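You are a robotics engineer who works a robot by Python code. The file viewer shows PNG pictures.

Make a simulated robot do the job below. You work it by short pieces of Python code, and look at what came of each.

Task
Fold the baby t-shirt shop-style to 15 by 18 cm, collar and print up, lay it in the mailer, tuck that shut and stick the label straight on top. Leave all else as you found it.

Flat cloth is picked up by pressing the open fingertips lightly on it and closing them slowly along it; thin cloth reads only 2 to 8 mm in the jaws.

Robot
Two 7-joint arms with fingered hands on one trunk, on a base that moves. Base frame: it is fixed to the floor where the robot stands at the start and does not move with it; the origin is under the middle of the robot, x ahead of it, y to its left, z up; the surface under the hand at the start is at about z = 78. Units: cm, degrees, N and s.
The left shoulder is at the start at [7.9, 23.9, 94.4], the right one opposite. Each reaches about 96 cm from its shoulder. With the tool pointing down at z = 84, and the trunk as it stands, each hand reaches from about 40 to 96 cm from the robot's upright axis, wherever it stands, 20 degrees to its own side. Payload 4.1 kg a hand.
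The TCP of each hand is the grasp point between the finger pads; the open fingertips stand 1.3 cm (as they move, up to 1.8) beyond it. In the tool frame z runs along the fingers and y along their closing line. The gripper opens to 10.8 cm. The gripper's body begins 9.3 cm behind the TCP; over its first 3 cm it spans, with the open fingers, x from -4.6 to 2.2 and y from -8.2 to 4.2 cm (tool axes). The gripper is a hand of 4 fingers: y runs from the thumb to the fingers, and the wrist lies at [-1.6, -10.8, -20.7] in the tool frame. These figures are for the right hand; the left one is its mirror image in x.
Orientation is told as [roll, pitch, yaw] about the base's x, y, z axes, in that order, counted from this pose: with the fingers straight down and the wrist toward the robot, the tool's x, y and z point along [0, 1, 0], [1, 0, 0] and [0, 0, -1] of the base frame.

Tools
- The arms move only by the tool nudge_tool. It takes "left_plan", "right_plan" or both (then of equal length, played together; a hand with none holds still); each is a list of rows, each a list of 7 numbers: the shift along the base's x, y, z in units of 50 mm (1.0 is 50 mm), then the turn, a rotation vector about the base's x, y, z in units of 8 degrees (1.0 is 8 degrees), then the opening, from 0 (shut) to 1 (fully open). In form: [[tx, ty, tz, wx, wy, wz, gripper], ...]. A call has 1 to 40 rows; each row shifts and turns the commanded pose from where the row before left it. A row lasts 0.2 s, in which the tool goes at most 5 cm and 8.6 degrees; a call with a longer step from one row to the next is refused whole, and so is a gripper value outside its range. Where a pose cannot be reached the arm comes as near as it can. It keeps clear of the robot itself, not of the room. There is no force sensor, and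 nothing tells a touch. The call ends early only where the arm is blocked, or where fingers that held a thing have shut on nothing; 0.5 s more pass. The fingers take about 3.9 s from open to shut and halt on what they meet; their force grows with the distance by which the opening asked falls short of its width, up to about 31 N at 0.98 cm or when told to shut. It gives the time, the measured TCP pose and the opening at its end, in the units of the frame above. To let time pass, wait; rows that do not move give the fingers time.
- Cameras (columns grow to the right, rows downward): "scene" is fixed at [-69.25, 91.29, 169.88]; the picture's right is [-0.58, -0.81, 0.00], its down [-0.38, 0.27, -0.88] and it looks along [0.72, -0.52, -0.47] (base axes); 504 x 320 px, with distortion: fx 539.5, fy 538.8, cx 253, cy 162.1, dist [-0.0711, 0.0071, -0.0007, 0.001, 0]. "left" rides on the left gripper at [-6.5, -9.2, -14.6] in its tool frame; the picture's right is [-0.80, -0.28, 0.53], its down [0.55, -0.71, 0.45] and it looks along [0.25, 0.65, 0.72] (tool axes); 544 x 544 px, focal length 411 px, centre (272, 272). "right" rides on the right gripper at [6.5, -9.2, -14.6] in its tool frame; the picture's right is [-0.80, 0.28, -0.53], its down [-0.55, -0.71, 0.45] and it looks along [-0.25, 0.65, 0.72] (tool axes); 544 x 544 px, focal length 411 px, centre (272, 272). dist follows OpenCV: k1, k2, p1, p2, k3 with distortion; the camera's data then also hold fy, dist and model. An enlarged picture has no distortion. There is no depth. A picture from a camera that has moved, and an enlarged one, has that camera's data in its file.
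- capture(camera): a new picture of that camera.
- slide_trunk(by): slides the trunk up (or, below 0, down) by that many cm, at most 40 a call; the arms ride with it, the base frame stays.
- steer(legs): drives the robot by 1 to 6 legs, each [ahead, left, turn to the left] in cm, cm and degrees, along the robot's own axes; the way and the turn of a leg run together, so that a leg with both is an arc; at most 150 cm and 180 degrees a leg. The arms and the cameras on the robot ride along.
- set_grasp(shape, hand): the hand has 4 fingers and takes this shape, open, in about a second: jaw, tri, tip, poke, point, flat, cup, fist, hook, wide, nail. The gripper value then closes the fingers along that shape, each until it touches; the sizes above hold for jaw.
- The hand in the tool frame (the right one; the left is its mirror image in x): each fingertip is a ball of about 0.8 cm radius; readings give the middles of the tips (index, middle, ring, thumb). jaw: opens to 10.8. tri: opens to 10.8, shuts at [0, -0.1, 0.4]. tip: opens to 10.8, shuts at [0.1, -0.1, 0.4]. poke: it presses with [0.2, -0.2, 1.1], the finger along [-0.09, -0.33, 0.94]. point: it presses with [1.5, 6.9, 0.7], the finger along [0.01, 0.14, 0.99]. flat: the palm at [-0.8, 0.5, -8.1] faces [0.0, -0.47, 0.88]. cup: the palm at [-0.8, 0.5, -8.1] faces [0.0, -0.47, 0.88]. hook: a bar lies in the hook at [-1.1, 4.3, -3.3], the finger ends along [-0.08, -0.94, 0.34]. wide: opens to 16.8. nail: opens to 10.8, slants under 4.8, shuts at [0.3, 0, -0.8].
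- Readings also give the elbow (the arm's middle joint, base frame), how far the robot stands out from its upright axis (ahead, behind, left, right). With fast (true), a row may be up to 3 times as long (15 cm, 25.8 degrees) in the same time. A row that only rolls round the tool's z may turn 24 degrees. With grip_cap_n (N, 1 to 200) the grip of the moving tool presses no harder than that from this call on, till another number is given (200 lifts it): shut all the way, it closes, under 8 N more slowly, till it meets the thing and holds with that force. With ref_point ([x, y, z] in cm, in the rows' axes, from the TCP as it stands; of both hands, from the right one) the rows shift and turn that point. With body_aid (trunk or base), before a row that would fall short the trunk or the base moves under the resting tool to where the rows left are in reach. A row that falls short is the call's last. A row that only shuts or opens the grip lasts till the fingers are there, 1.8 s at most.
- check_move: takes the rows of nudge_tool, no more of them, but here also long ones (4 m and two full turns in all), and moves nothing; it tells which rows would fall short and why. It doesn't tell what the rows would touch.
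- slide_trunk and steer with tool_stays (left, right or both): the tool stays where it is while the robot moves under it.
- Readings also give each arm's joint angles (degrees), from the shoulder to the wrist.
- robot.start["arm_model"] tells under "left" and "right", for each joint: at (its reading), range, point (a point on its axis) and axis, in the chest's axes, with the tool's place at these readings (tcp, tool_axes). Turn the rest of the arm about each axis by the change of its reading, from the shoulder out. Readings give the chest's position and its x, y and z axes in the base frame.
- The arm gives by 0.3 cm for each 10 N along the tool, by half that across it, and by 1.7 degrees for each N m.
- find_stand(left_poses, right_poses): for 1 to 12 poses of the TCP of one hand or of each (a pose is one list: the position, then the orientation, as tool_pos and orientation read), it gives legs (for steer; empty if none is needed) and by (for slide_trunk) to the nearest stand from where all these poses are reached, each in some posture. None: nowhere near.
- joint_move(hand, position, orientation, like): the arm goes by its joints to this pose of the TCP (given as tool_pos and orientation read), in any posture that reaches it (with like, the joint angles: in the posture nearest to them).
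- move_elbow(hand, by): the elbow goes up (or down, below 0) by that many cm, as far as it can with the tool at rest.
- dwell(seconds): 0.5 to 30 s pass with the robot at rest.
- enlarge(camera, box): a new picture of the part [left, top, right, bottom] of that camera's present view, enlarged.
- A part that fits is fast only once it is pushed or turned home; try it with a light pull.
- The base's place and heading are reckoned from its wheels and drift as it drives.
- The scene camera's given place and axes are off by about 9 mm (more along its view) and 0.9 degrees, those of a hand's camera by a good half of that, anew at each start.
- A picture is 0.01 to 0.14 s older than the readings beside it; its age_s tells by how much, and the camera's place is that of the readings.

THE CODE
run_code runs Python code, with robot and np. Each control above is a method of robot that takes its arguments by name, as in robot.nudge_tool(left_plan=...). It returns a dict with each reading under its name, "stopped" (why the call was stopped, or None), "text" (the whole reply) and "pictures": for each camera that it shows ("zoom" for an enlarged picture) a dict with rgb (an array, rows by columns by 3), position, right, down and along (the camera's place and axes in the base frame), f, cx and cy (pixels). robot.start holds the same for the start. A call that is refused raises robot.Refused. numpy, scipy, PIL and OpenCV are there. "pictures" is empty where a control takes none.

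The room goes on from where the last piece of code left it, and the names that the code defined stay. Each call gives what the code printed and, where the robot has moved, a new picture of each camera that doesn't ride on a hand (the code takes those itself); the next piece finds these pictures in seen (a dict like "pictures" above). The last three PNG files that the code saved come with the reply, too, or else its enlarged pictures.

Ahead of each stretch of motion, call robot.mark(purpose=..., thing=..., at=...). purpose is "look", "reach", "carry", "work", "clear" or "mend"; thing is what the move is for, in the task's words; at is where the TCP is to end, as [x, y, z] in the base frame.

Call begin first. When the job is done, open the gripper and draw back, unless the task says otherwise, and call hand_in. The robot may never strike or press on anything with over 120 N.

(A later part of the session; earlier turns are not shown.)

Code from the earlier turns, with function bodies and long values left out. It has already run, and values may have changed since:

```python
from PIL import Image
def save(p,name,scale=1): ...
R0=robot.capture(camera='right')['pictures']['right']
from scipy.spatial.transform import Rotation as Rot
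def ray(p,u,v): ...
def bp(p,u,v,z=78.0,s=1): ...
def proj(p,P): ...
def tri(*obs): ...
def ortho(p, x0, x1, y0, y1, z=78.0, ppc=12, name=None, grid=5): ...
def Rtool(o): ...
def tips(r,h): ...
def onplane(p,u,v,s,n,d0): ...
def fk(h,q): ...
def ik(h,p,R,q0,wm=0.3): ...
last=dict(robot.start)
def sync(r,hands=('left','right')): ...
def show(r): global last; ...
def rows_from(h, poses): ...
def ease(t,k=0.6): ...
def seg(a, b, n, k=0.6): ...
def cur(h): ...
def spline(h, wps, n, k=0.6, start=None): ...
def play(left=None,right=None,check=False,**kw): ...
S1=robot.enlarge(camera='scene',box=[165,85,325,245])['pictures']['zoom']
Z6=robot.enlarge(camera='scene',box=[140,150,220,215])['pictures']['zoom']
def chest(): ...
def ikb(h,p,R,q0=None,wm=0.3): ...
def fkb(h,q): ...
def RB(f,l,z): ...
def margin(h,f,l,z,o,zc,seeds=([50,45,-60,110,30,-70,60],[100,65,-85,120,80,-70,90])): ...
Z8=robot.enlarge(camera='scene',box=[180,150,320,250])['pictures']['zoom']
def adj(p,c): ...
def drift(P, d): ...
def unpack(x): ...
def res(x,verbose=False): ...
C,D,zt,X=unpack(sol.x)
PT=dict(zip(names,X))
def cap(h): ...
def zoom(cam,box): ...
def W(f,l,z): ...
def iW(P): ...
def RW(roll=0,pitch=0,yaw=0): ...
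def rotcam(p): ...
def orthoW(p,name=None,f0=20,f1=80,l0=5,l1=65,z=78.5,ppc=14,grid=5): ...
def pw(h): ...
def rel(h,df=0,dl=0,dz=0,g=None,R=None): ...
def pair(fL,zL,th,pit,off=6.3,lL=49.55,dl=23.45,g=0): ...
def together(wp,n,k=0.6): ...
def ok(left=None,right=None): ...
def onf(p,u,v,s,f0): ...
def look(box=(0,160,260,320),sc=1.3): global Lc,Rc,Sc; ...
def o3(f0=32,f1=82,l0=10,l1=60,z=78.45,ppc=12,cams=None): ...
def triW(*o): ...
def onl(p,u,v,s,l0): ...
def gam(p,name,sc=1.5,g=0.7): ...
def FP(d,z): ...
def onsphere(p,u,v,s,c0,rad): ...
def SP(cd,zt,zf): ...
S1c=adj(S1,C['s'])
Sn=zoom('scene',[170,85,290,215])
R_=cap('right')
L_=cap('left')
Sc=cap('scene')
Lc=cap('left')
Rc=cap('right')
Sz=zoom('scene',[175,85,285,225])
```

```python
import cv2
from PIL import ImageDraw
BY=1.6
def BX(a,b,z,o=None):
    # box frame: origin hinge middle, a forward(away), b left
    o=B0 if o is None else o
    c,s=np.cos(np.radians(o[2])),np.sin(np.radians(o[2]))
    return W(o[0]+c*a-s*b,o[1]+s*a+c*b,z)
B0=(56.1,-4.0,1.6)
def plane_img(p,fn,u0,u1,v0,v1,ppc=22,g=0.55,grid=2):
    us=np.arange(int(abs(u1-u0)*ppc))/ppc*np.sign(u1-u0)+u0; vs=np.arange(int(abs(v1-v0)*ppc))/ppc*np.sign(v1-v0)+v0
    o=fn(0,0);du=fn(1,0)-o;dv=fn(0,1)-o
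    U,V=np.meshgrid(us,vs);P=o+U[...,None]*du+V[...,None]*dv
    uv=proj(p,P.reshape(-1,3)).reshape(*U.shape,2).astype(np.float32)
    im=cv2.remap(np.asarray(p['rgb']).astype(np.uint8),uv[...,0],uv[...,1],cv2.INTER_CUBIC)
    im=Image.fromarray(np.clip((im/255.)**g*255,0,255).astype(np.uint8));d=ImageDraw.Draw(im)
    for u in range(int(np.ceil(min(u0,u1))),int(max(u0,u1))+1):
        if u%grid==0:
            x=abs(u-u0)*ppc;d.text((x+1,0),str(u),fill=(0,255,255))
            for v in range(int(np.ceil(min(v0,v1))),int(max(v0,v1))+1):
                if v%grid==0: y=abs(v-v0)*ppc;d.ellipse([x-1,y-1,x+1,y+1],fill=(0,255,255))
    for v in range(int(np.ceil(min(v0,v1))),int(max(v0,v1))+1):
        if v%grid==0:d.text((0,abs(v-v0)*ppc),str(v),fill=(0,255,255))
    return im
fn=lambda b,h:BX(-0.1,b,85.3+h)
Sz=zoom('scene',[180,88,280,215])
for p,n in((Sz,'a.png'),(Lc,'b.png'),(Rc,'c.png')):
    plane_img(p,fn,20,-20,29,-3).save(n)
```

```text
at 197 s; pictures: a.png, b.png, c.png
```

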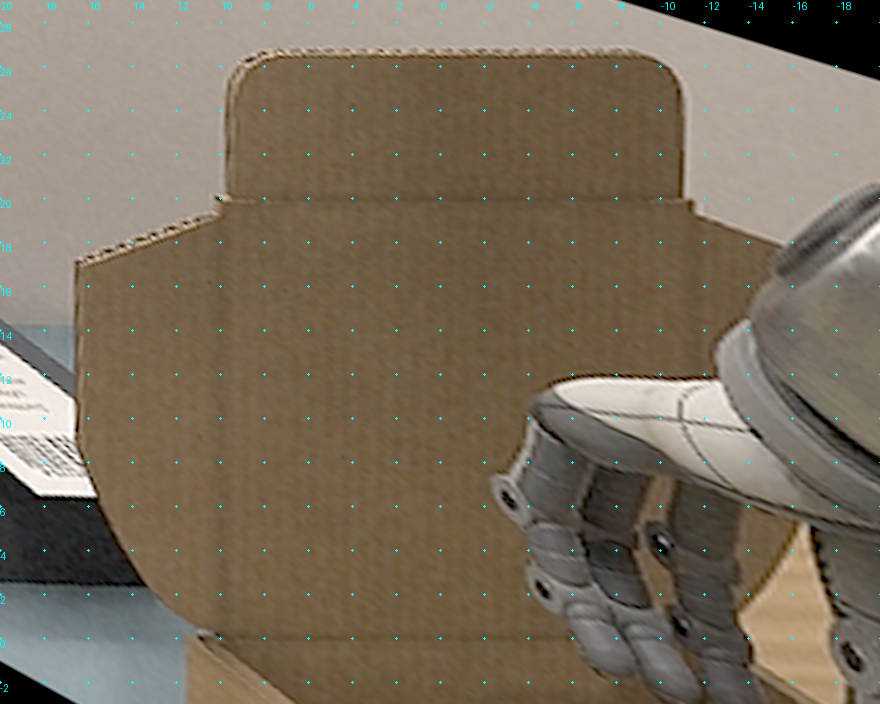

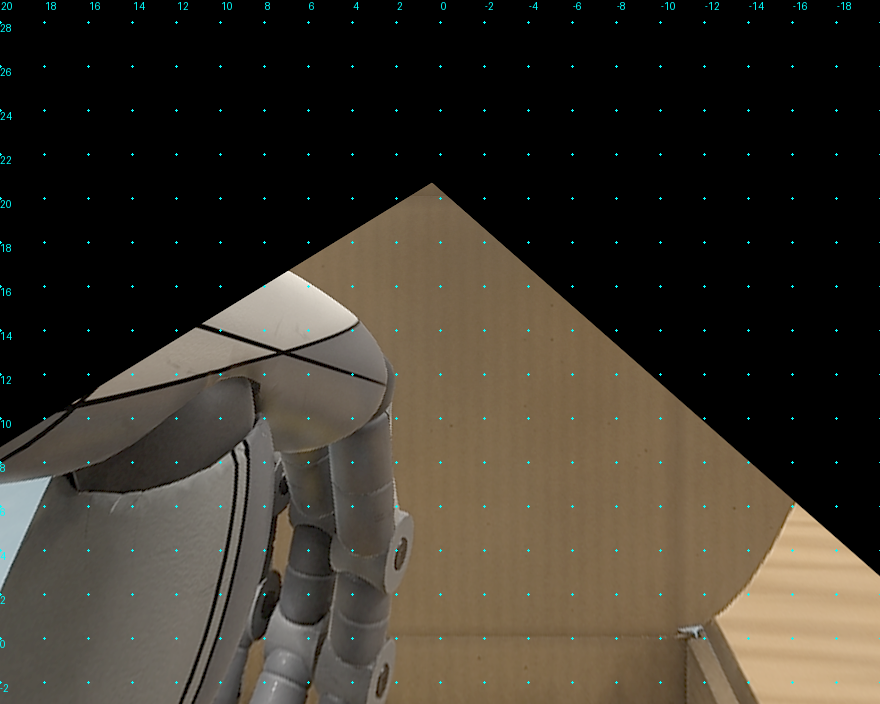

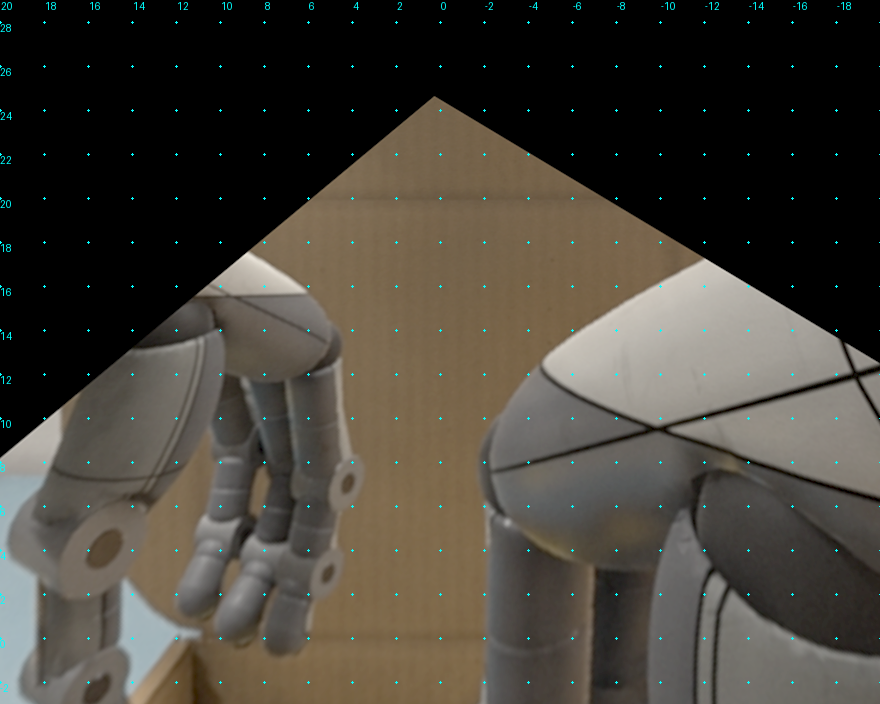

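```python
B0=(56.1,-4.1,1.6); HW=10.7; ZR=85.3
def bax():
    ea=BX(1,0,0)-BX(0,0,0);eb=BX(0,1,0)-BX(0,0,0);return ea,eb,np.array([0,0,1.])
def lidax(th):
    ea,eb,ez=bax();t=np.radians(th)
    return -np.sin(t)*ea+np.cos(t)*ez, -np.cos(t)*ea-np.sin(t)*ez, eb
def wingpose(h,th,psi,beta,pit,hh=14,w=4.0,off=0,g=0,back=0):
    s=1 if h=='left' else -1
    uh,uw,eb=lidax(th);ps,be,pi=np.radians([psi,beta,pit])
    d=s*np.cos(ps)*eb+np.sin(ps)*uw;n=-np.cos(ps)*uw+s*np.sin(ps)*eb
    z0=-(np.cos(be)*uh+np.sin(be)*d)
    z=np.cos(pi)*z0-np.sin(pi)*n;y=np.sin(pi)*z0+np.cos(pi)*n;x=np.cross(y,z)
    P=BX(0,s*HW,ZR)+hh*uh+w*d+off*n+back*(-z0)
    return (P-0.35*z,np.c_[x,y,z],g)
def ikrun(h,poses,adv=0,dz=0,q0=None,pr=True):
    q=np.array(last[h+'_joint angles']) if q0 is None else q0;out=[]
    for P,R,g in poses:
        q,e,m=ikb(h,P-W(adv,0,dz),R,q)
        _,_,pts=fkb(h,q)
        out.append((q,e,m))
        if pr:print(h[0],q.round(0),'e%.2f m%.0f'%(e,m),'elbow',iW(pts[3]+W(adv,0,dz)).round(0),'wrist',iW(P+R@np.array([1.6 if h=='left' else -1.6,-10.8,-20.7])).round(0))
    return out
for adv in (0,8):
  for h in('left','right'):
    print('adv',adv)
    ikrun(h,[wingpose(h,0,0,55,0),wingpose(h,0,45,55,10),wingpose(h,0,90,55,20),wingpose(h,0,105,55,25),wingpose(h,25,98,50,22),wingpose(h,45,95,45,22)],adv)
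```

```text
adv 0
l [ 48.  40. -32.  84.  72. -45.  53.] e0.00 m60 elbow [ 13.  40. 104.] wrist [ 44.  28. 110.]
l [ 36.  21. -22. 102.  11. -69. 100.] e0.00 m42 elbow [ 8. 30. 93.] wrist [ 34.  18. 111.]
l [ 38.  -1. -22.  93. -29. -89. 126.] e0.00 m22 elbow [ 8. 16. 91.] wrist [ 32.   3. 111.]
l [ 41.  -6. -22.  85. -37. -93. 136.] e0.00 m17 elbow [ 9. 12. 93.] wrist [ 33.  -1. 112.]
l [ 22.  -3. -30.  95. -54. -72. 148.] e0.00 m20 elbow [-1. 16. 86.] wrist [ 24.   0. 101.]
l [ 10.  -3. -27.  89. -80. -51. 172.] e0.01 m0 elbow [-9. 17. 83.] wrist [20.  2. 91.]
adv 0
r [ 49.  38. -25.  79.  78. -51.  41.] e0.00 m61 elbow [ 13. -45. 104.] wrist [ 46. -37. 110.]
r [ 36.  25. -21. 101.  17. -66.  96.] e0.00 m43 elbow [  9. -39.  94.] wrist [ 35. -27. 111.]
r [ 37.   1. -20.  95. -25. -87. 121.] e0.00 m24 elbow [  8. -24.  91.] wrist [ 32. -13. 111.]
r [ 39.  -4. -20.  88. -34. -91. 131.] e0.00 m19 elbow [  9. -20.  92.] wrist [ 33.  -8. 112.]
r [ 20.  -1. -26.  98. -50. -67. 143.] e0.00 m22 elbow [ -2. -24.  85.] wrist [ 24. -10. 101.]
r [  7.  -3. -22.  91. -78. -42. 169.] e0.01 m3 elbow [-10. -24.  83.] wrist [ 20. -12.  91.]
adv 8
l [ 39.  48. -34. 104.  63. -43.  67.] e0.00 m40 elbow [ 15.  45. 103.] wrist [ 44.  28. 110.]
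l [ 28.  22. -24. 118.   7. -77. 102.] e0.00 m26 elbow [12. 32. 90.] wrist [ 34.  18. 111.]
l [ 29.  -4. -25. 107. -36. -96. 121.] e0.00 m19 elbow [11. 15. 88.] wrist [ 32.   3. 111.]
l [ 31.  -9. -25. 100. -43. -99. 130.] e0.00 m14 elbow [12. 12. 89.] wrist [ 33.  -1. 112.]
l [ 12.  -3. -36. 107. -59. -76. 145.] e0.00 m20 elbow [ 1. 17. 83.] wrist [ 24.   0. 101.]
l [ -0.  -0. -35. 100. -82. -56. 170.] e0.01 m2 elbow [-7. 19. 82.] wrist [20.  2. 91.]
adv 8
r [ 40.  49. -31. 100.  73. -44.  56.] e0.00 m44 elbow [ 16. -52. 103.] wrist [ 46. -37. 110.]
r [ 28.  27. -23. 117.  14. -73. 101.] e0.00 m27 elbow [ 12. -42.  91.] wrist [ 35. -27. 111.]
r [ 28.  -2. -23. 109. -31. -93. 117.] e0.00 m21 elbow [ 11. -23.  88.] wrist [ 32. -13. 111.]
r [ 30.  -7. -23. 103. -40. -97. 126.] e0.00 m16 elbow [ 12. -19.  88.] wrist [ 33.  -8. 112.]
r [ 10.  -1. -32. 110. -54. -71. 141.] e0.00 m22 elbow [ -0. -24.  83.] wrist [ 24. -10. 101.]
r [ -3.  -1. -28. 103. -80. -45. 167.] e0.01 m5 elbow [ -9. -25.  82.] wrist [ 20. -12.  91.]
at 197 s; pictures: none, as the robot has not moved
```

```python
LL=19.9; FL=6.6
def handpts(h,pose):
    P,R,g=pose;yt=0.8+5.4*g;pts=[]
    def line(a,ra,b,rb,name,n=4):
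        for t in np.linspace(0,1,n):pts.append((np.array(a)*(1-t)+np.array(b)*t,ra*(1-t)+rb*t,name))
    for x,z,nm in((0.9,.4,'idx'),(-1,.4,'mid'),(-2.8,0,'ring')):
        a=(x,yt,z);b=(x,yt+1.2*(1-g)+0.3,z-2.2);c=(x,4.0+2.8*g,-4.2);d=(x,3.0,-8.5)
        line(a,.8,b,.85,nm);line(b,.85,c,.95,nm+'2');line(c,.95,d,1.1,nm+'3')
    a=(0.1-.8*g,-yt,.3);b=(-.3,-yt-1.0*(1-g),-2.3);c=(-.8,-4.3-1.5*g,-5.2);d=(-1,-4.5,-9.5)
    line(a,.8,b,.95,'th');line(b,.95,c,1.2,'th2');line(c,1.2,d,2.2,'th3')
    for x in(-3.1,0.7):line((x,2.7,-10.8),1.5,(x,-6.7,-10.8),1.5,'body',6)
    line((-1.2,-3,-12),3.2,(-1.6,-10.8,-20.7),5.5,'wrist');pts.append((np.array([6.5,-9.2,-14.6]),2.5,'cam'))
    X=np.array([p[0] for p in pts]);
    if h=='left':X[:,0]*=-1
    return P+X@R.T,np.array([p[1] for p in pts]),[p[2] for p in pts]
WING=np.array([(0,19.3),(6.5,17.1),(6.5,9),(5.8,6.5),(4.7,4),(3.3,2),(1.5,.6),(0,.3)])
def panels(th=0,psl=0,psr=0,al=0):
    uh,uw,eb=lidax(th);ea,_,ez=bax();o=BX(0,0,ZR);pn={}
    pn['lid']=(o,eb,uh,np.array([(-HW,0),(HW,0),(HW,LL),(-HW,LL)]))
    for s,ps,nm in((1,psl,'wingL'),(-1,psr,'wingR')):
        ps=np.radians(ps);pn[nm]=(o+s*HW*eb,s*np.cos(ps)*eb+np.sin(ps)*uw,uh,WING)
    a=np.radians(al);pn['flap']=(o+LL*uh,eb,np.cos(a)*uh+np.sin(a)*uw,np.array([(-10.3,0),(10.3,0),(10.3,5),(9.7,6.1),(8.6,FL),(-8.6,FL),(-9.7,6.1),(-10.3,5)]))
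    rect=lambda a0,a1:np.array([(a0,0),(a1,0),(a1,-7.2),(a0,-7.2)])
    pn['front']=(o-20.3*ea,eb,ez,rect(-11.9,11.9));pn['back']=(o,eb,ez,rect(-11.9,11.9))
    for b in(11.9,10.9,-10.9,-11.9):pn['side%.0f'%b]=(o+b*eb,ea,ez,rect(-20.3,0))
    pn['table']=(W(0,0,78.15),W(1,0,0),W(0,1,0),np.array([(25.6,-100.),(82,-100),(82,100),(25.6,100)]))
    return pn
def pdist(X,pan):
    o,u,v,poly=pan;D=X-o;uv=np.c_[D@u,D@v];n=D@np.cross(u,v);c=poly.astype(np.float32).reshape(-1,1,2)
    d=np.array([max(0,-cv2.pointPolygonTest(c,(float(a),float(b)),True)) for a,b in uv]);return np.hypot(d,n)
def clear(h,poses,pn,skip=(),top=3):
    best={}
    for i,po in enumerate(poses):
        X,r,nm=handpts(h,po);pp=pn[i] if isinstance(pn,list) else pn
        for k,pan in pp.items():
            if k in skip:continue
            d=pdist(X,pan)-r-0.12;j=d.argmin()
            if k not in best or d[j]<best[k][0]:best[k]=(round(d[j],2),i,nm[j])
    print(h,sorted([(v,k) for k,v in best.items()])[:top])
def flappose(al,pit,rho=5.0,b=-1.0,g=0.6,th=0,gap=0.0,yaw=0):
    uh,uw,eb=lidax(th);a=np.radians(al);t=np.cos(a)*uh+np.sin(a)*uw;m=-np.cos(a)*uw+np.sin(a)*uh
    tip=BX(0,b,ZR)+LL*uh+rho*t+(0.95+gap)*m;R=RW(0,pit,B0[2]+yaw)
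    return (tip-R@np.array([0,0.8+5.4*g,0.4]),R,g)
pre=wingpose('left',0,0,50,5,14,4.2,g=0.4,back=7.5)
mid=(W(45,12,103),Rot.from_rotvec(0.6*Rot.from_matrix(pre[1]@cur('left')[1].T).as_rotvec()).as_matrix()@cur('left')[1],0.4)
Lpre=wingpose('left',0,0,50,5,14,4.2,g=0.35,back=5)
Rpre=flappose(0,-5,rho=9,gap=1.2)
Rmid=(W(41,-9,112),RW(0,-3,15),0.45)
pl,pr=together([(mid,Rmid),(pre,flappose(0,-5,rho=9.3,gap=-0.5)),(Lpre,Rpre)],16)
clear('left',pl,panels());clear('right',pr,panels());print(ok(pl,pr))
print(iW(pre[0]),iW(Lpre[0]),iW(Rpre[0]))
```

```text
left [((np.float64(1.92), 15, 'idx'), 'wingL'), ((np.float64(5.76), 6, 'idx2'), 'lid'), ((np.float64(5.9), 6, 'idx2'), 'flap')]
right [((np.float64(1.81), 13, 'idx'), 'flap'), ((np.float64(8.33), 15, 'mid'), 'lid'), ((np.float64(11.32), 11, 'ring'), 'wingR')]
True
[ 55.55  16.81 104.35] [ 55.6   14.89 102.74] [ 54.22  -5.15 114.25]
at 197 s; pictures: scene
```

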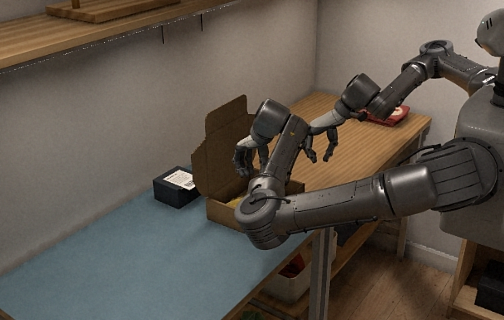

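```python
robot.mark(purpose='reach',thing='mailer lid: left wing and tuck flap',at=[float(x) for x in Lpre[0]])
r=play(pl,pr)
pw('left');pw('right')
Lc=cap('left');Rc=cap('right');gam(Lc,'l.png',1.5);gam(Rc,'r.png',1.5)
Sz=zoom('scene',[150,60,330,240]);gam(Sz,'z.png',1.6)
```

```text
t 201.4 stopped None base [-22.44, -11.0, 19.7]
  left [47.3, 32.77, 102.72] [-49.9, 3.2, 17.5] w 3.63 q [50.4, 37.6, -19.7, 81.2, 72.9, -63.3, 43.9] elb [-0.2, 41.1, 104.7]
  right [52.88, 13.36, 114.24] [-0.2, -5.2, 21.5] w 6.32 q [94.2, 37.4, -74.5, 86.5, 59.7, -75.6, 71.5] elb [31.9, -25.7, 128.9]
left W [ 55.6   14.81 102.72] cmd [ 55.6   14.89 102.74] w 3.63 tips [[-0.81, 2.54, 0.49], [1.01, 2.67, 0.52], [2.68, 2.67, -0.02], [0.17, -2.76, 0.32]]
   tipsW [[58.12, 13.81, 102.88], [58.22, 14.96, 101.47], [58.22, 16.45, 100.54], [52.83, 14.79, 102.54]]
right W [ 54.28  -5.34 114.24] cmd [ 54.22  -5.15 114.25] w 6.32 tips [[0.87, 4.07, 0.38], [-0.98, 3.92, 0.57], [-2.79, 4.1, 0.05], [-0.39, -4.05, 0.32]]
   tipsW [[58.34, -4.35, 114.23], [58.26, -6.21, 114.03], [58.45, -8.01, 114.57], [50.29, -5.85, 113.56]]
at 201 s; pictures: scene, l.png, r.png, z.png
```

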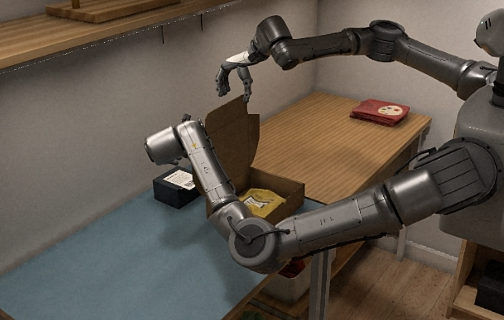

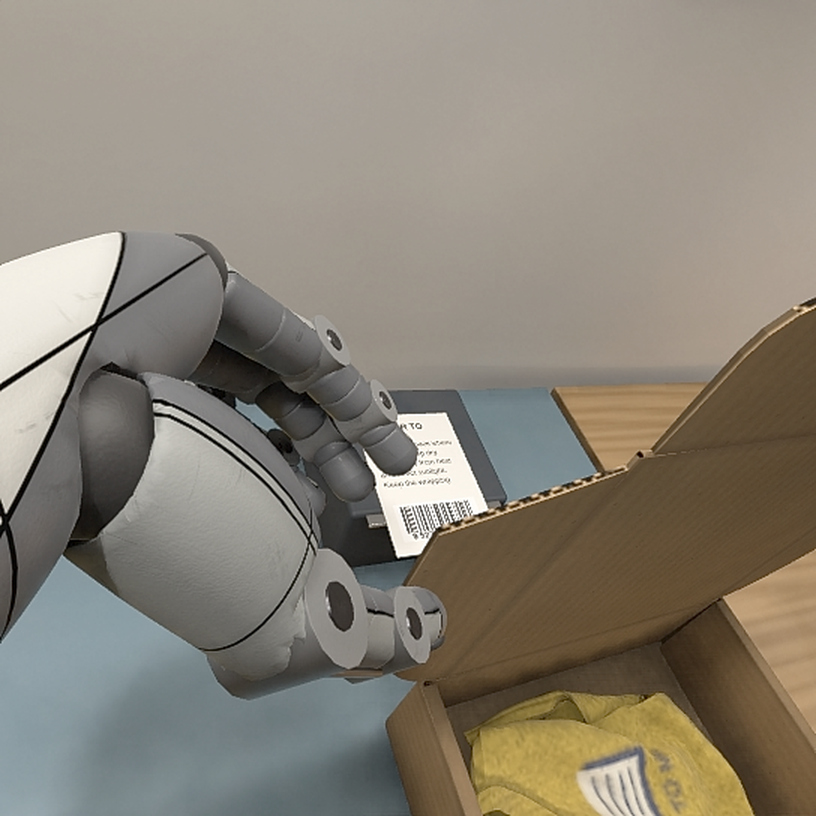

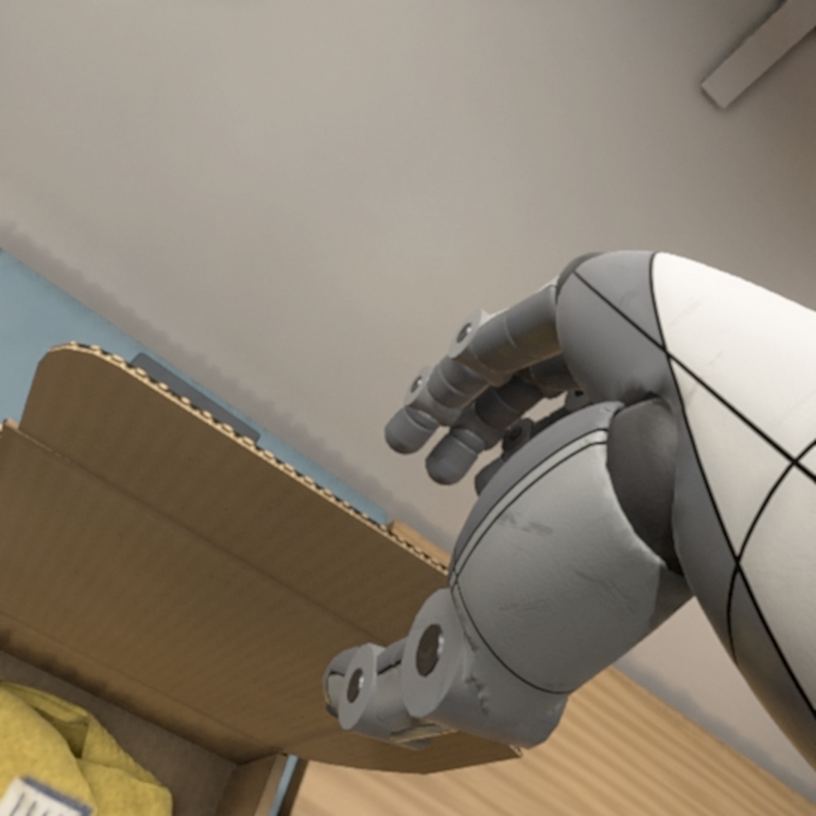

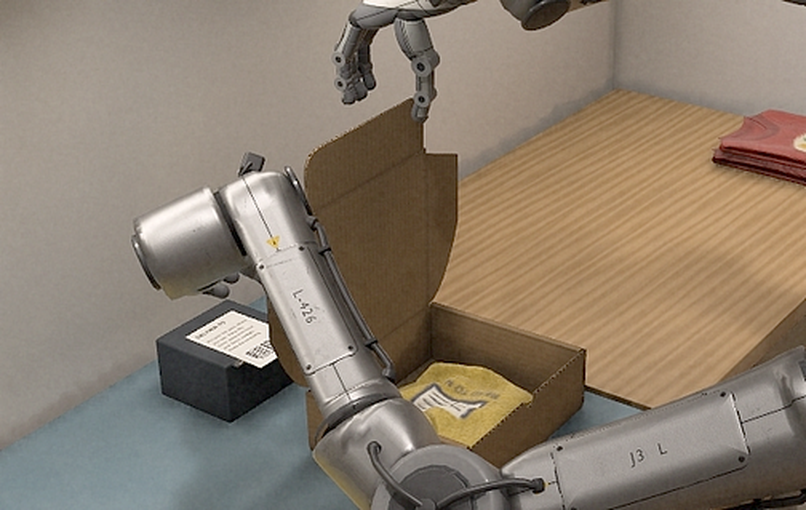

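```python
def overlay(p,pn,name,sc=1.5,g=0.65,keys=None):
    im=np.clip((p['rgb']/255.)**g*255,0,255).astype(np.uint8);im=Image.fromarray(im);im=im.resize((int(im.width*sc),int(im.height*sc)),Image.LANCZOS);d=ImageDraw.Draw(im)
    for k,(o,u,v,poly) in pn.items():
        if k=='table' or (keys and k not in keys):continue
        X=np.array([o+a*u+b*v for a,b in poly]);X=np.r_[X,X[:1]]
        for A_,B_ in zip(X,X[1:]):
            S=np.linspace(A_,B_,12);S=S[(S-p['position'])@p['along']>3]
            if len(S)>1:d.line([tuple(x) for x in (proj(p,S)+.5)*sc-.5],fill=(0,255,255) if k in('lid','flap','wingL','wingR') else (255,80,200),width=1)
    im.save(name)
print('lid corner',triW((Lc,642,452,1.5),(Rc,8,421,1.5)))
print('hinge right',triW((Lc,722,598,1.5),(Rc,283,753,1.5)))
overlay(Lc,panels(),'l.png');overlay(Rc,panels(),'r.png')
LabA=zoom('left',[225,245,355,385]);gam(LabA,'z.png',1.5,0.8);LcA=Lc
```

```text
lid corner (array([ 55.66,   6.77, 105.44]), [0.02, 0.02])
hinge right (array([ 55.99, -15.04,  86.19]), [0.04, 0.04])
at 201 s; pictures: l.png, r.png, z.png
```

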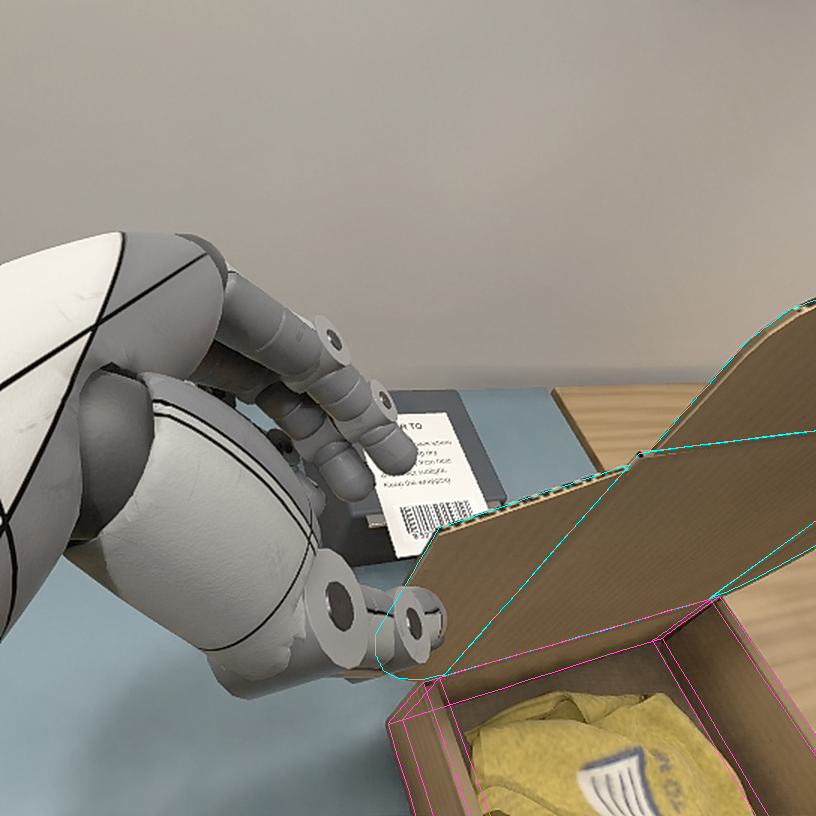

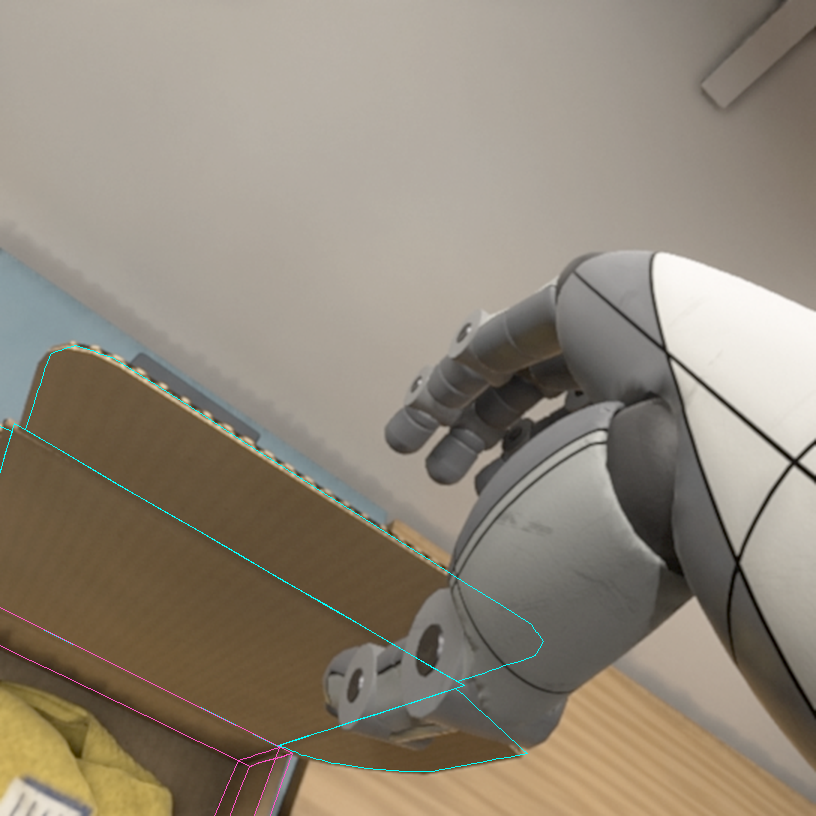

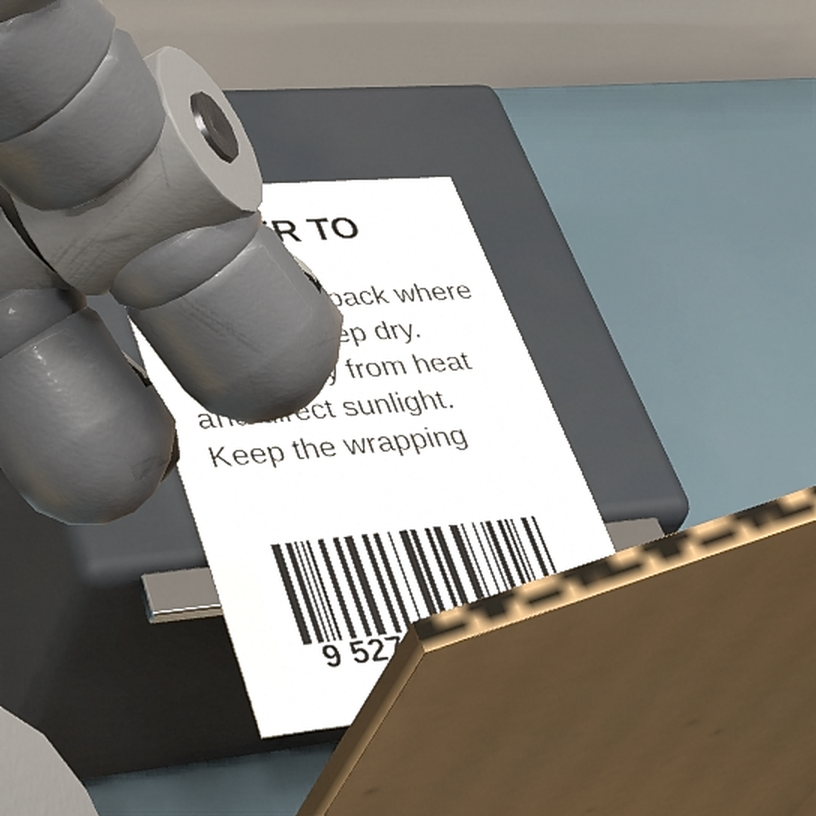

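```python
Lg=wingpose('left',0,0,50,5,14,4.0,g=0.12)
pl=seg(cur('left'),Lg,7);pr=seg(cur('right'),flappose(0,-5,gap=0.5),7)
clear('left',pl,panels());clear('right',pr,panels())
robot.mark(purpose='reach',thing='mailer lid: left wing and tuck flap',at=[float(x) for x in Lg[0]])
pl+= [(Lg[0],Lg[1],0.0)]*3
r=play(pl,pr,grip_cap_n=6)
pw('left')
als=[70*ease(i/9,0.5) for i in range(1,10)]
pr=[flappose(a,-5-25*a/140,gap=0.3*max(0,1-a/10)) for a in als]
print(ok(None,pr))
robot.mark(purpose='work',thing='tuck flap of the mailer',at=[float(x) for x in pr[-1][0]])
r=play(None,pr)
pw('left');pw('right')
Lc=cap('left');Rc=cap('right');overlay(Lc,panels(al=70),'l.png');overlay(Rc,panels(al=70),'r.png')
Sz=zoom('scene',[150,60,330,240]);gam(Sz,'z.png',1.6)
```

```text
left [((np.float64(0.52), 6, 'th'), 'wingL'), ((np.float64(2.67), 6, 'idx'), 'lid'), ((np.float64(5.71), 6, 'idx'), 'flap')]
right [((np.float64(0.5), 6, 'ring'), 'flap'), ((np.float64(4.29), 6, 'mid'), 'lid'), ((np.float64(8.33), 6, 'ring'), 'wingR')]
t 205.3 stopped None base [-22.44, -11.0, 19.7]
  left [48.77, 29.02, 99.48] [-49.8, 3.2, 17.5] w 0.0 q [49.3, 33.5, -22.4, 81.3, 68.3, -60.0, 45.7] elb [0.7, 39.0, 102.7]
  right [52.15, 13.23, 110.23] [-0.2, -5.1, 21.5] w 6.32 q [91.4, 37.7, -76.6, 89.7, 56.4, -74.1, 75.2] elb [32.3, -26.3, 126.9]
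left W [55.72 10.78 99.48] cmd [55.71 10.86 99.52] w 0.0 tips [[-0.79, 0.66, 0.46], [0.96, 0.6, 0.36], [2.65, 0.54, 0.12], [-0.05, -0.93, 0.28]]
   tipsW [[56.36, 9.9, 99.75], [56.28, 11.11, 98.48], [56.2, 12.38, 97.35], [54.77, 10.58, 99.39]]
True
t 207.6 stopped None base [-22.44, -11.0, 19.7]
  left [48.75, 28.96, 99.42] [-49.9, 3.0, 17.3] w 0.04 q [49.1, 33.4, -22.4, 81.1, 68.5, -59.8, 45.1] elb [0.7, 39.0, 102.8]
  right [46.8, 11.09, 106.99] [-0.1, -17.6, 21.2] w 6.63 q [84.5, 42.5, -80.5, 109.9, 33.8, -79.0, 92.9] elb [32.7, -30.8, 123.5]
left W [55.68 10.73 99.42] cmd [55.71 10.86 99.52] w 0.04 tips [[-0.77, 0.3, 0.27], [0.96, 0.6, 0.36], [2.73, 0.9, 0.26], [0.05, -1.2, 0.37]]
   tipsW [[55.97, 10.02, 99.82], [56.24, 11.05, 98.42], [56.53, 12.26, 97.12], [54.46, 10.54, 99.21]]
right W [ 47.79  -5.42 106.99] cmd [ 47.78  -5.33 106.97] w 6.63 tips [[0.93, 4.1, 0.49], [-0.95, 3.94, 0.5], [-2.79, 4.1, 0.05], [-0.39, -4.05, 0.32]]
   tipsW [[51.82, -4.39, 107.76], [51.72, -6.27, 107.71], [51.78, -8.11, 108.19], [44.04, -5.9, 105.46]]
at 208 s; pictures: scene, l.png, r.png, z.png
```

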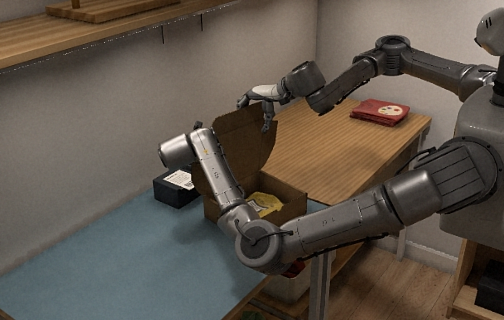

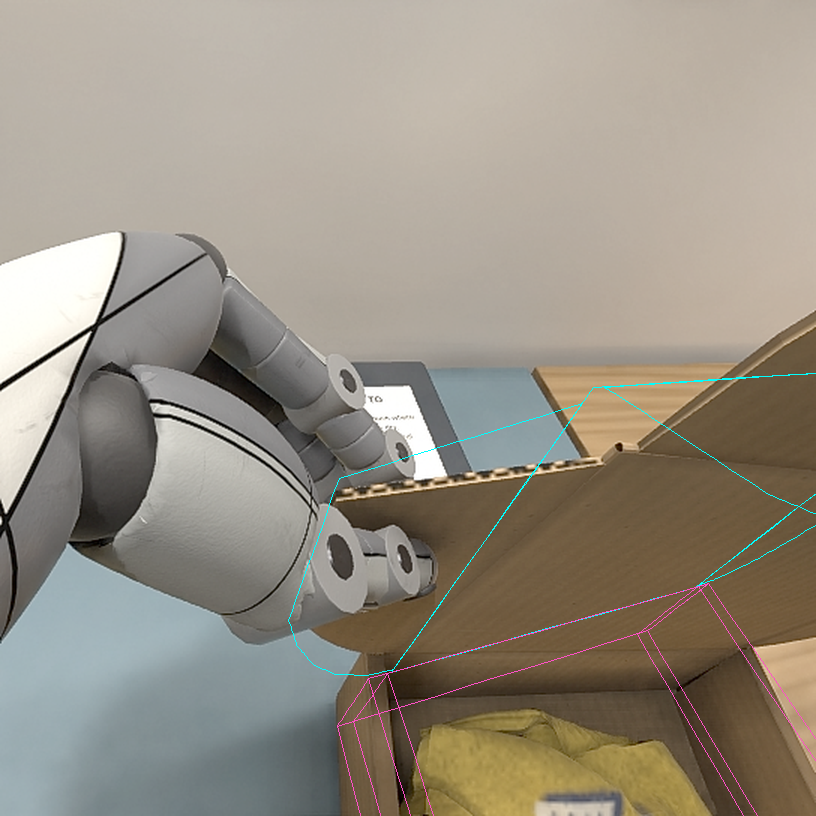

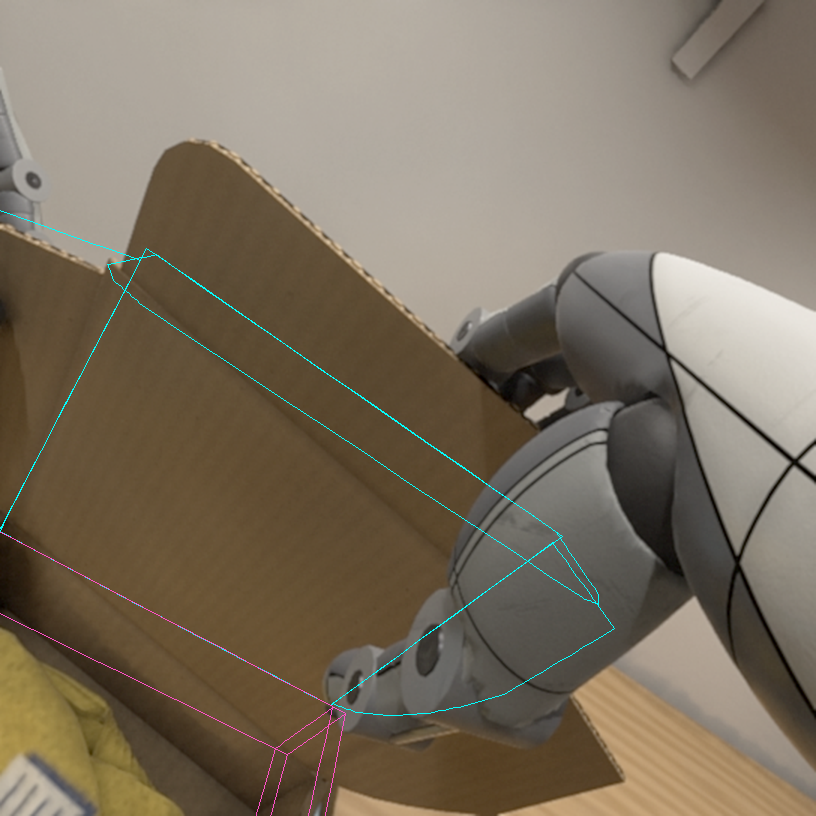

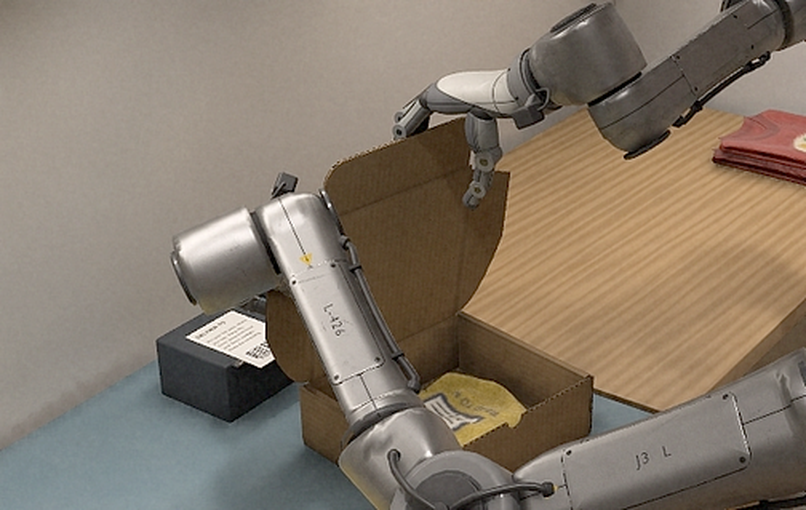

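```python
from scipy.optimize import least_squares
ST=dict(f=56.1,l=-4.1,yaw=1.6,th=0,psl=0,psr=0,al=0)
def setB(S):
    global B0
    B0=(S['f'],S['l'],S['yaw'])
def mpt(S,kind,x,y,z=None):
    setB(S)
    if kind=='box':return BX(x,y,z)
    o,u,v,_=panels(S['th'],S['psl'],S['psr'],S['al'])[kind];return o+x*u+y*v
def fit(obs,free,S0=None):
    S0=dict(S0 or ST)
    def res(x):
        S=dict(S0);S.update(zip(free,x));out=[]
        for p,sc,u,v,m,*w in obs:
            X=mpt(S,*m);d=(X-p['position'])@p['along'];uv=proj(p,X)[0]
            e=(uv-np.array([(u+.5)/sc-.5,(v+.5)/sc-.5]))*d/p['f']
            if d>100:
                X=X+W(0,SOFF,0);uv=proj(p,X)[0];e=(uv-np.array([(u+.5)/sc-.5,(v+.5)/sc-.5]))*d/p['f']*0.5
            out+=list(e*(w[0] if w else 1))
        return np.array(out)
    s=least_squares(res,[S0[k] for k in free],loss='soft_l1',f_scale=0.3);S=dict(S0);S.update(zip(free,map(float,s.x)));setB(S)
    print({k:round(v,2) for k,v in S.items()});print(np.hypot(*res(s.x).reshape(-1,2).T).round(2));setB(S);return S
SOFF=-0.6
def PN(S=None):
    S=S or ST;setB(S);return panels(S['th'],S['psl'],S['psr'],S['al'])
obs=[(Lc,1.5,622,447,('lid',10.8,20.1)),(Lc,1.5,751,648,('box',-.1,-10.9,85.3)),(Lc,1.5,680,689,('box',-.2,-10.9,78.5)),(Lc,1.5,363,655,('box',0,11.9,85.3),.5),
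(Rc,1.5,113,262,('lid',10.8,20.1)),(Rc,1.5,624,777,('wingR',6.5,17.1)),(Rc,1.5,200,141,('flap',8.6,6.6),.5),
(Sz,1.6,593,377,('box',-20.3,-11.9,85.3)),(Sz,1.6,303,446,('box',0,11.9,78.15)),(Sz,1.6,460,313,('box',-.1,-10.9,85.3)),(Sz,1.6,510,173,('wingR',6.5,17.1))]
ST=fit(obs,['f','l','yaw','th','psr','al'])
ST['psl']=-15
overlay(Lc,PN(),'l.png');overlay(Rc,PN(),'r.png')
gam(zoom('scene',[180,80,300,215]),'z.png',1.8)
```

```text
{'f': 54.57, 'l': -4.35, 'yaw': -11.72, 'th': 8.52, 'psl': 0, 'psr': -3.48, 'al': 8.9}
[0.08 0.71 0.45 0.22 0.01 0.27 0.32 0.04 0.21 0.21 0.16]
at 208 s; pictures: l.png, r.png, z.png
```

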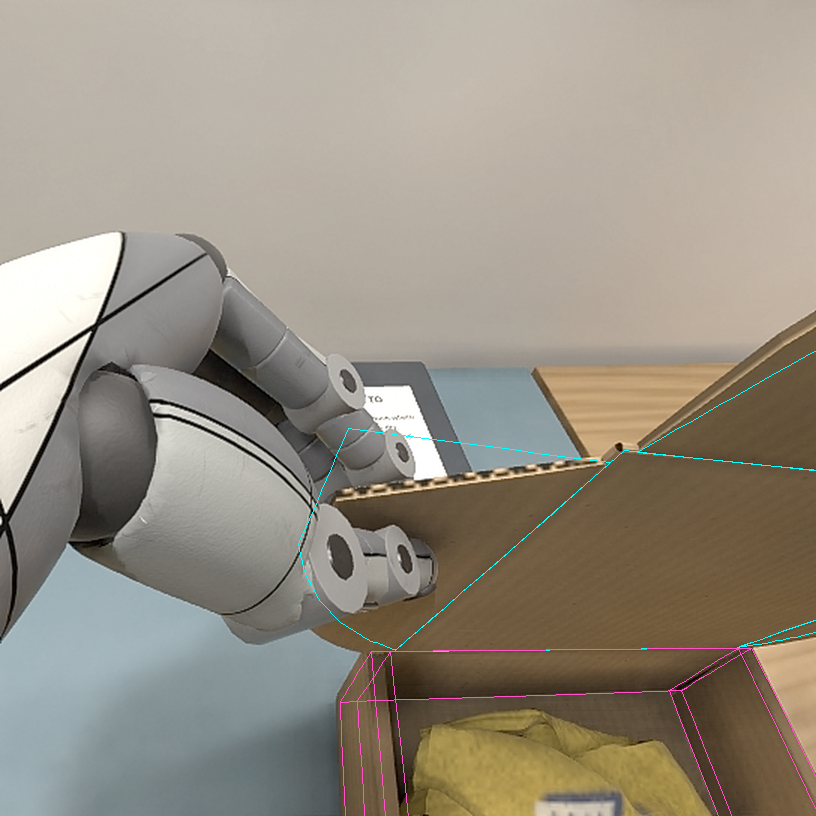

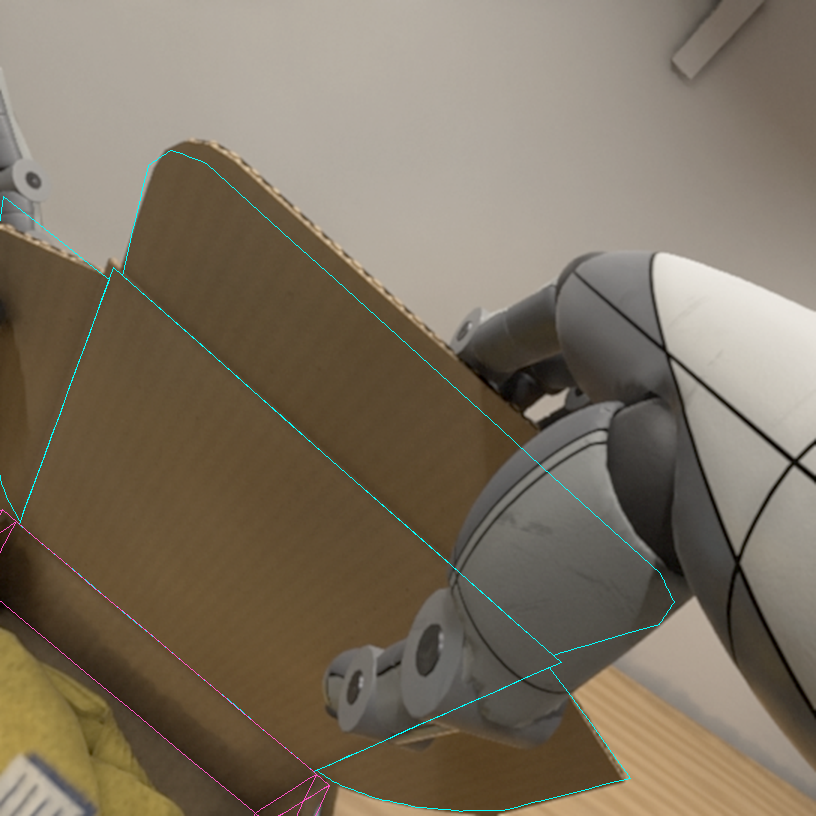

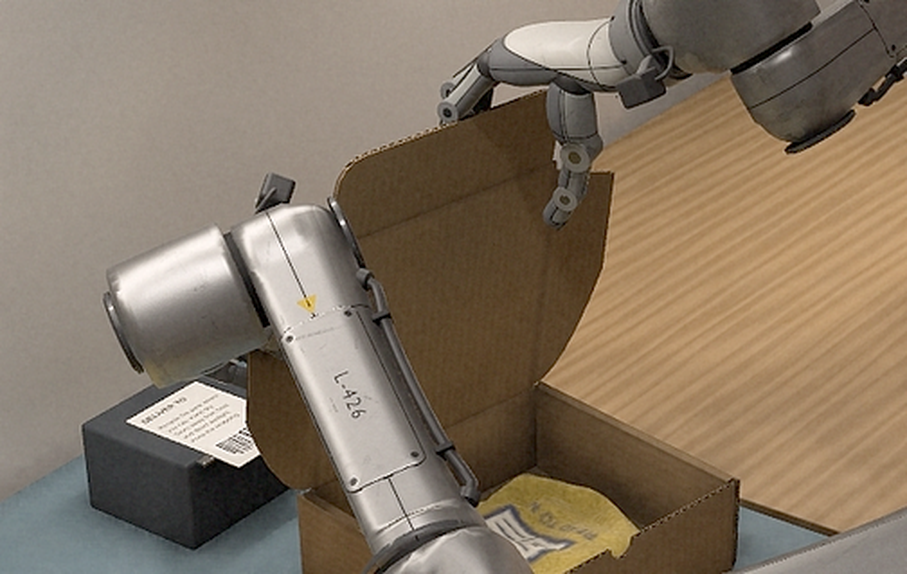

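```python
def flappinch(th,al,pit,rho=4.8,b=0.0,g=0.0,dz=0):
    uh,uw,eb=lidax(th);a=np.radians(al);t=np.cos(a)*uh+np.sin(a)*uw
    P=BX(0,b,ZR+dz)+LL*uh+rho*t;R=RW(0,pit,B0[2])
    return (P-R@np.array([0,-0.05,0.35]),R,g)
setB(ST)
Rp=flappinch(6,2,-18,g=0.05)
pr=seg(cur('right'),Rp,12,0.3)+[(Rp[0],Rp[1],0.0)]*3
Lp=wingpose('left',5,0,50,5,14,4.2,g=0.35)
pl=seg(cur('left'),Lp,12,0.5)
for i in range(12):pl[i]=(pl[i][0],pl[i][1],min(0.35,0.05*(i+1)))
for po in pr[::2]:print(iW(po[0]+po[1]@np.array([0,0.8+5.4*po[2],.4])).round(1),end=' ')
print(ok(pl,pr))
robot.mark(purpose='mend',thing='tuck flap of the mailer',at=[float(x) for x in Rp[0]])
r=play(pl,pr,grip_cap_n=14)
pw('left');pw('right')
S=dict(ST,th=6,al=2,psl=0,psr=0)
def shots(S,box=(180,80,300,215)):
    global Lc,Rc,Sz
    Lc=cap('left');Rc=cap('right');Sz=zoom('scene',list(box))
    overlay(Lc,PN(S),'l.png');overlay(Rc,PN(S),'r.png');gam(Sz,'z.png',1.8);setB(ST)
shots(S)
```

```text
[ 51.8  -5.2 108. ] [ 52.   -5.1 108.3] [ 52.2  -4.9 108.8] [ 52.5  -4.7 109.2] [ 52.7  -4.4 109.6] [ 52.9  -4.1 110. ] [ 52.7  -4.  110.1] [ 52.7  -4.  110.1] True
t 211.9 stopped None base [-22.44, -11.0, 19.7]
  left [49.5, 29.12, 99.45] [-49.8, -1.8, 4.4] w 3.59 q [54.6, 31.8, -19.9, 68.2, 83.2, -63.6, 20.9] elb [3.4, 38.1, 105.1]
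  right [50.03, 13.94, 110.16] [-0.1, -17.9, 8.3] w 0.43 q [90.3, 34.5, -80.0, 97.2, 39.3, -87.5, 96.8] elb [32.2, -24.5, 125.3]
left W [56.44 10.63 99.45] cmd [56.46 10.74 99.47] w 3.59 tips [[-0.86, 2.63, 0.53], [0.99, 2.75, 0.42], [2.73, 2.81, 0.04], [0.12, -2.76, 0.27]]
   tipsW [[58.71, 9.01, 99.85], [59.2, 10.2, 98.51], [59.67, 11.54, 97.43], [53.75, 11.24, 99.1]]
right W [ 51.79  -3.83 110.16] cmd [ 51.81  -3.78 110.19] w 0.43 tips [[0.83, 0.87, 0.23], [-0.91, 0.78, 0.34], [-2.88, 0.8, 0.11], [0.19, -0.57, 0.17]]
   tipsW [[52.84, -3.2, 110.21], [52.44, -4.89, 110.08], [52.0, -6.81, 110.31], [51.35, -3.55, 109.82]]
at 212 s; pictures: scene, l.png, r.png, z.png
```

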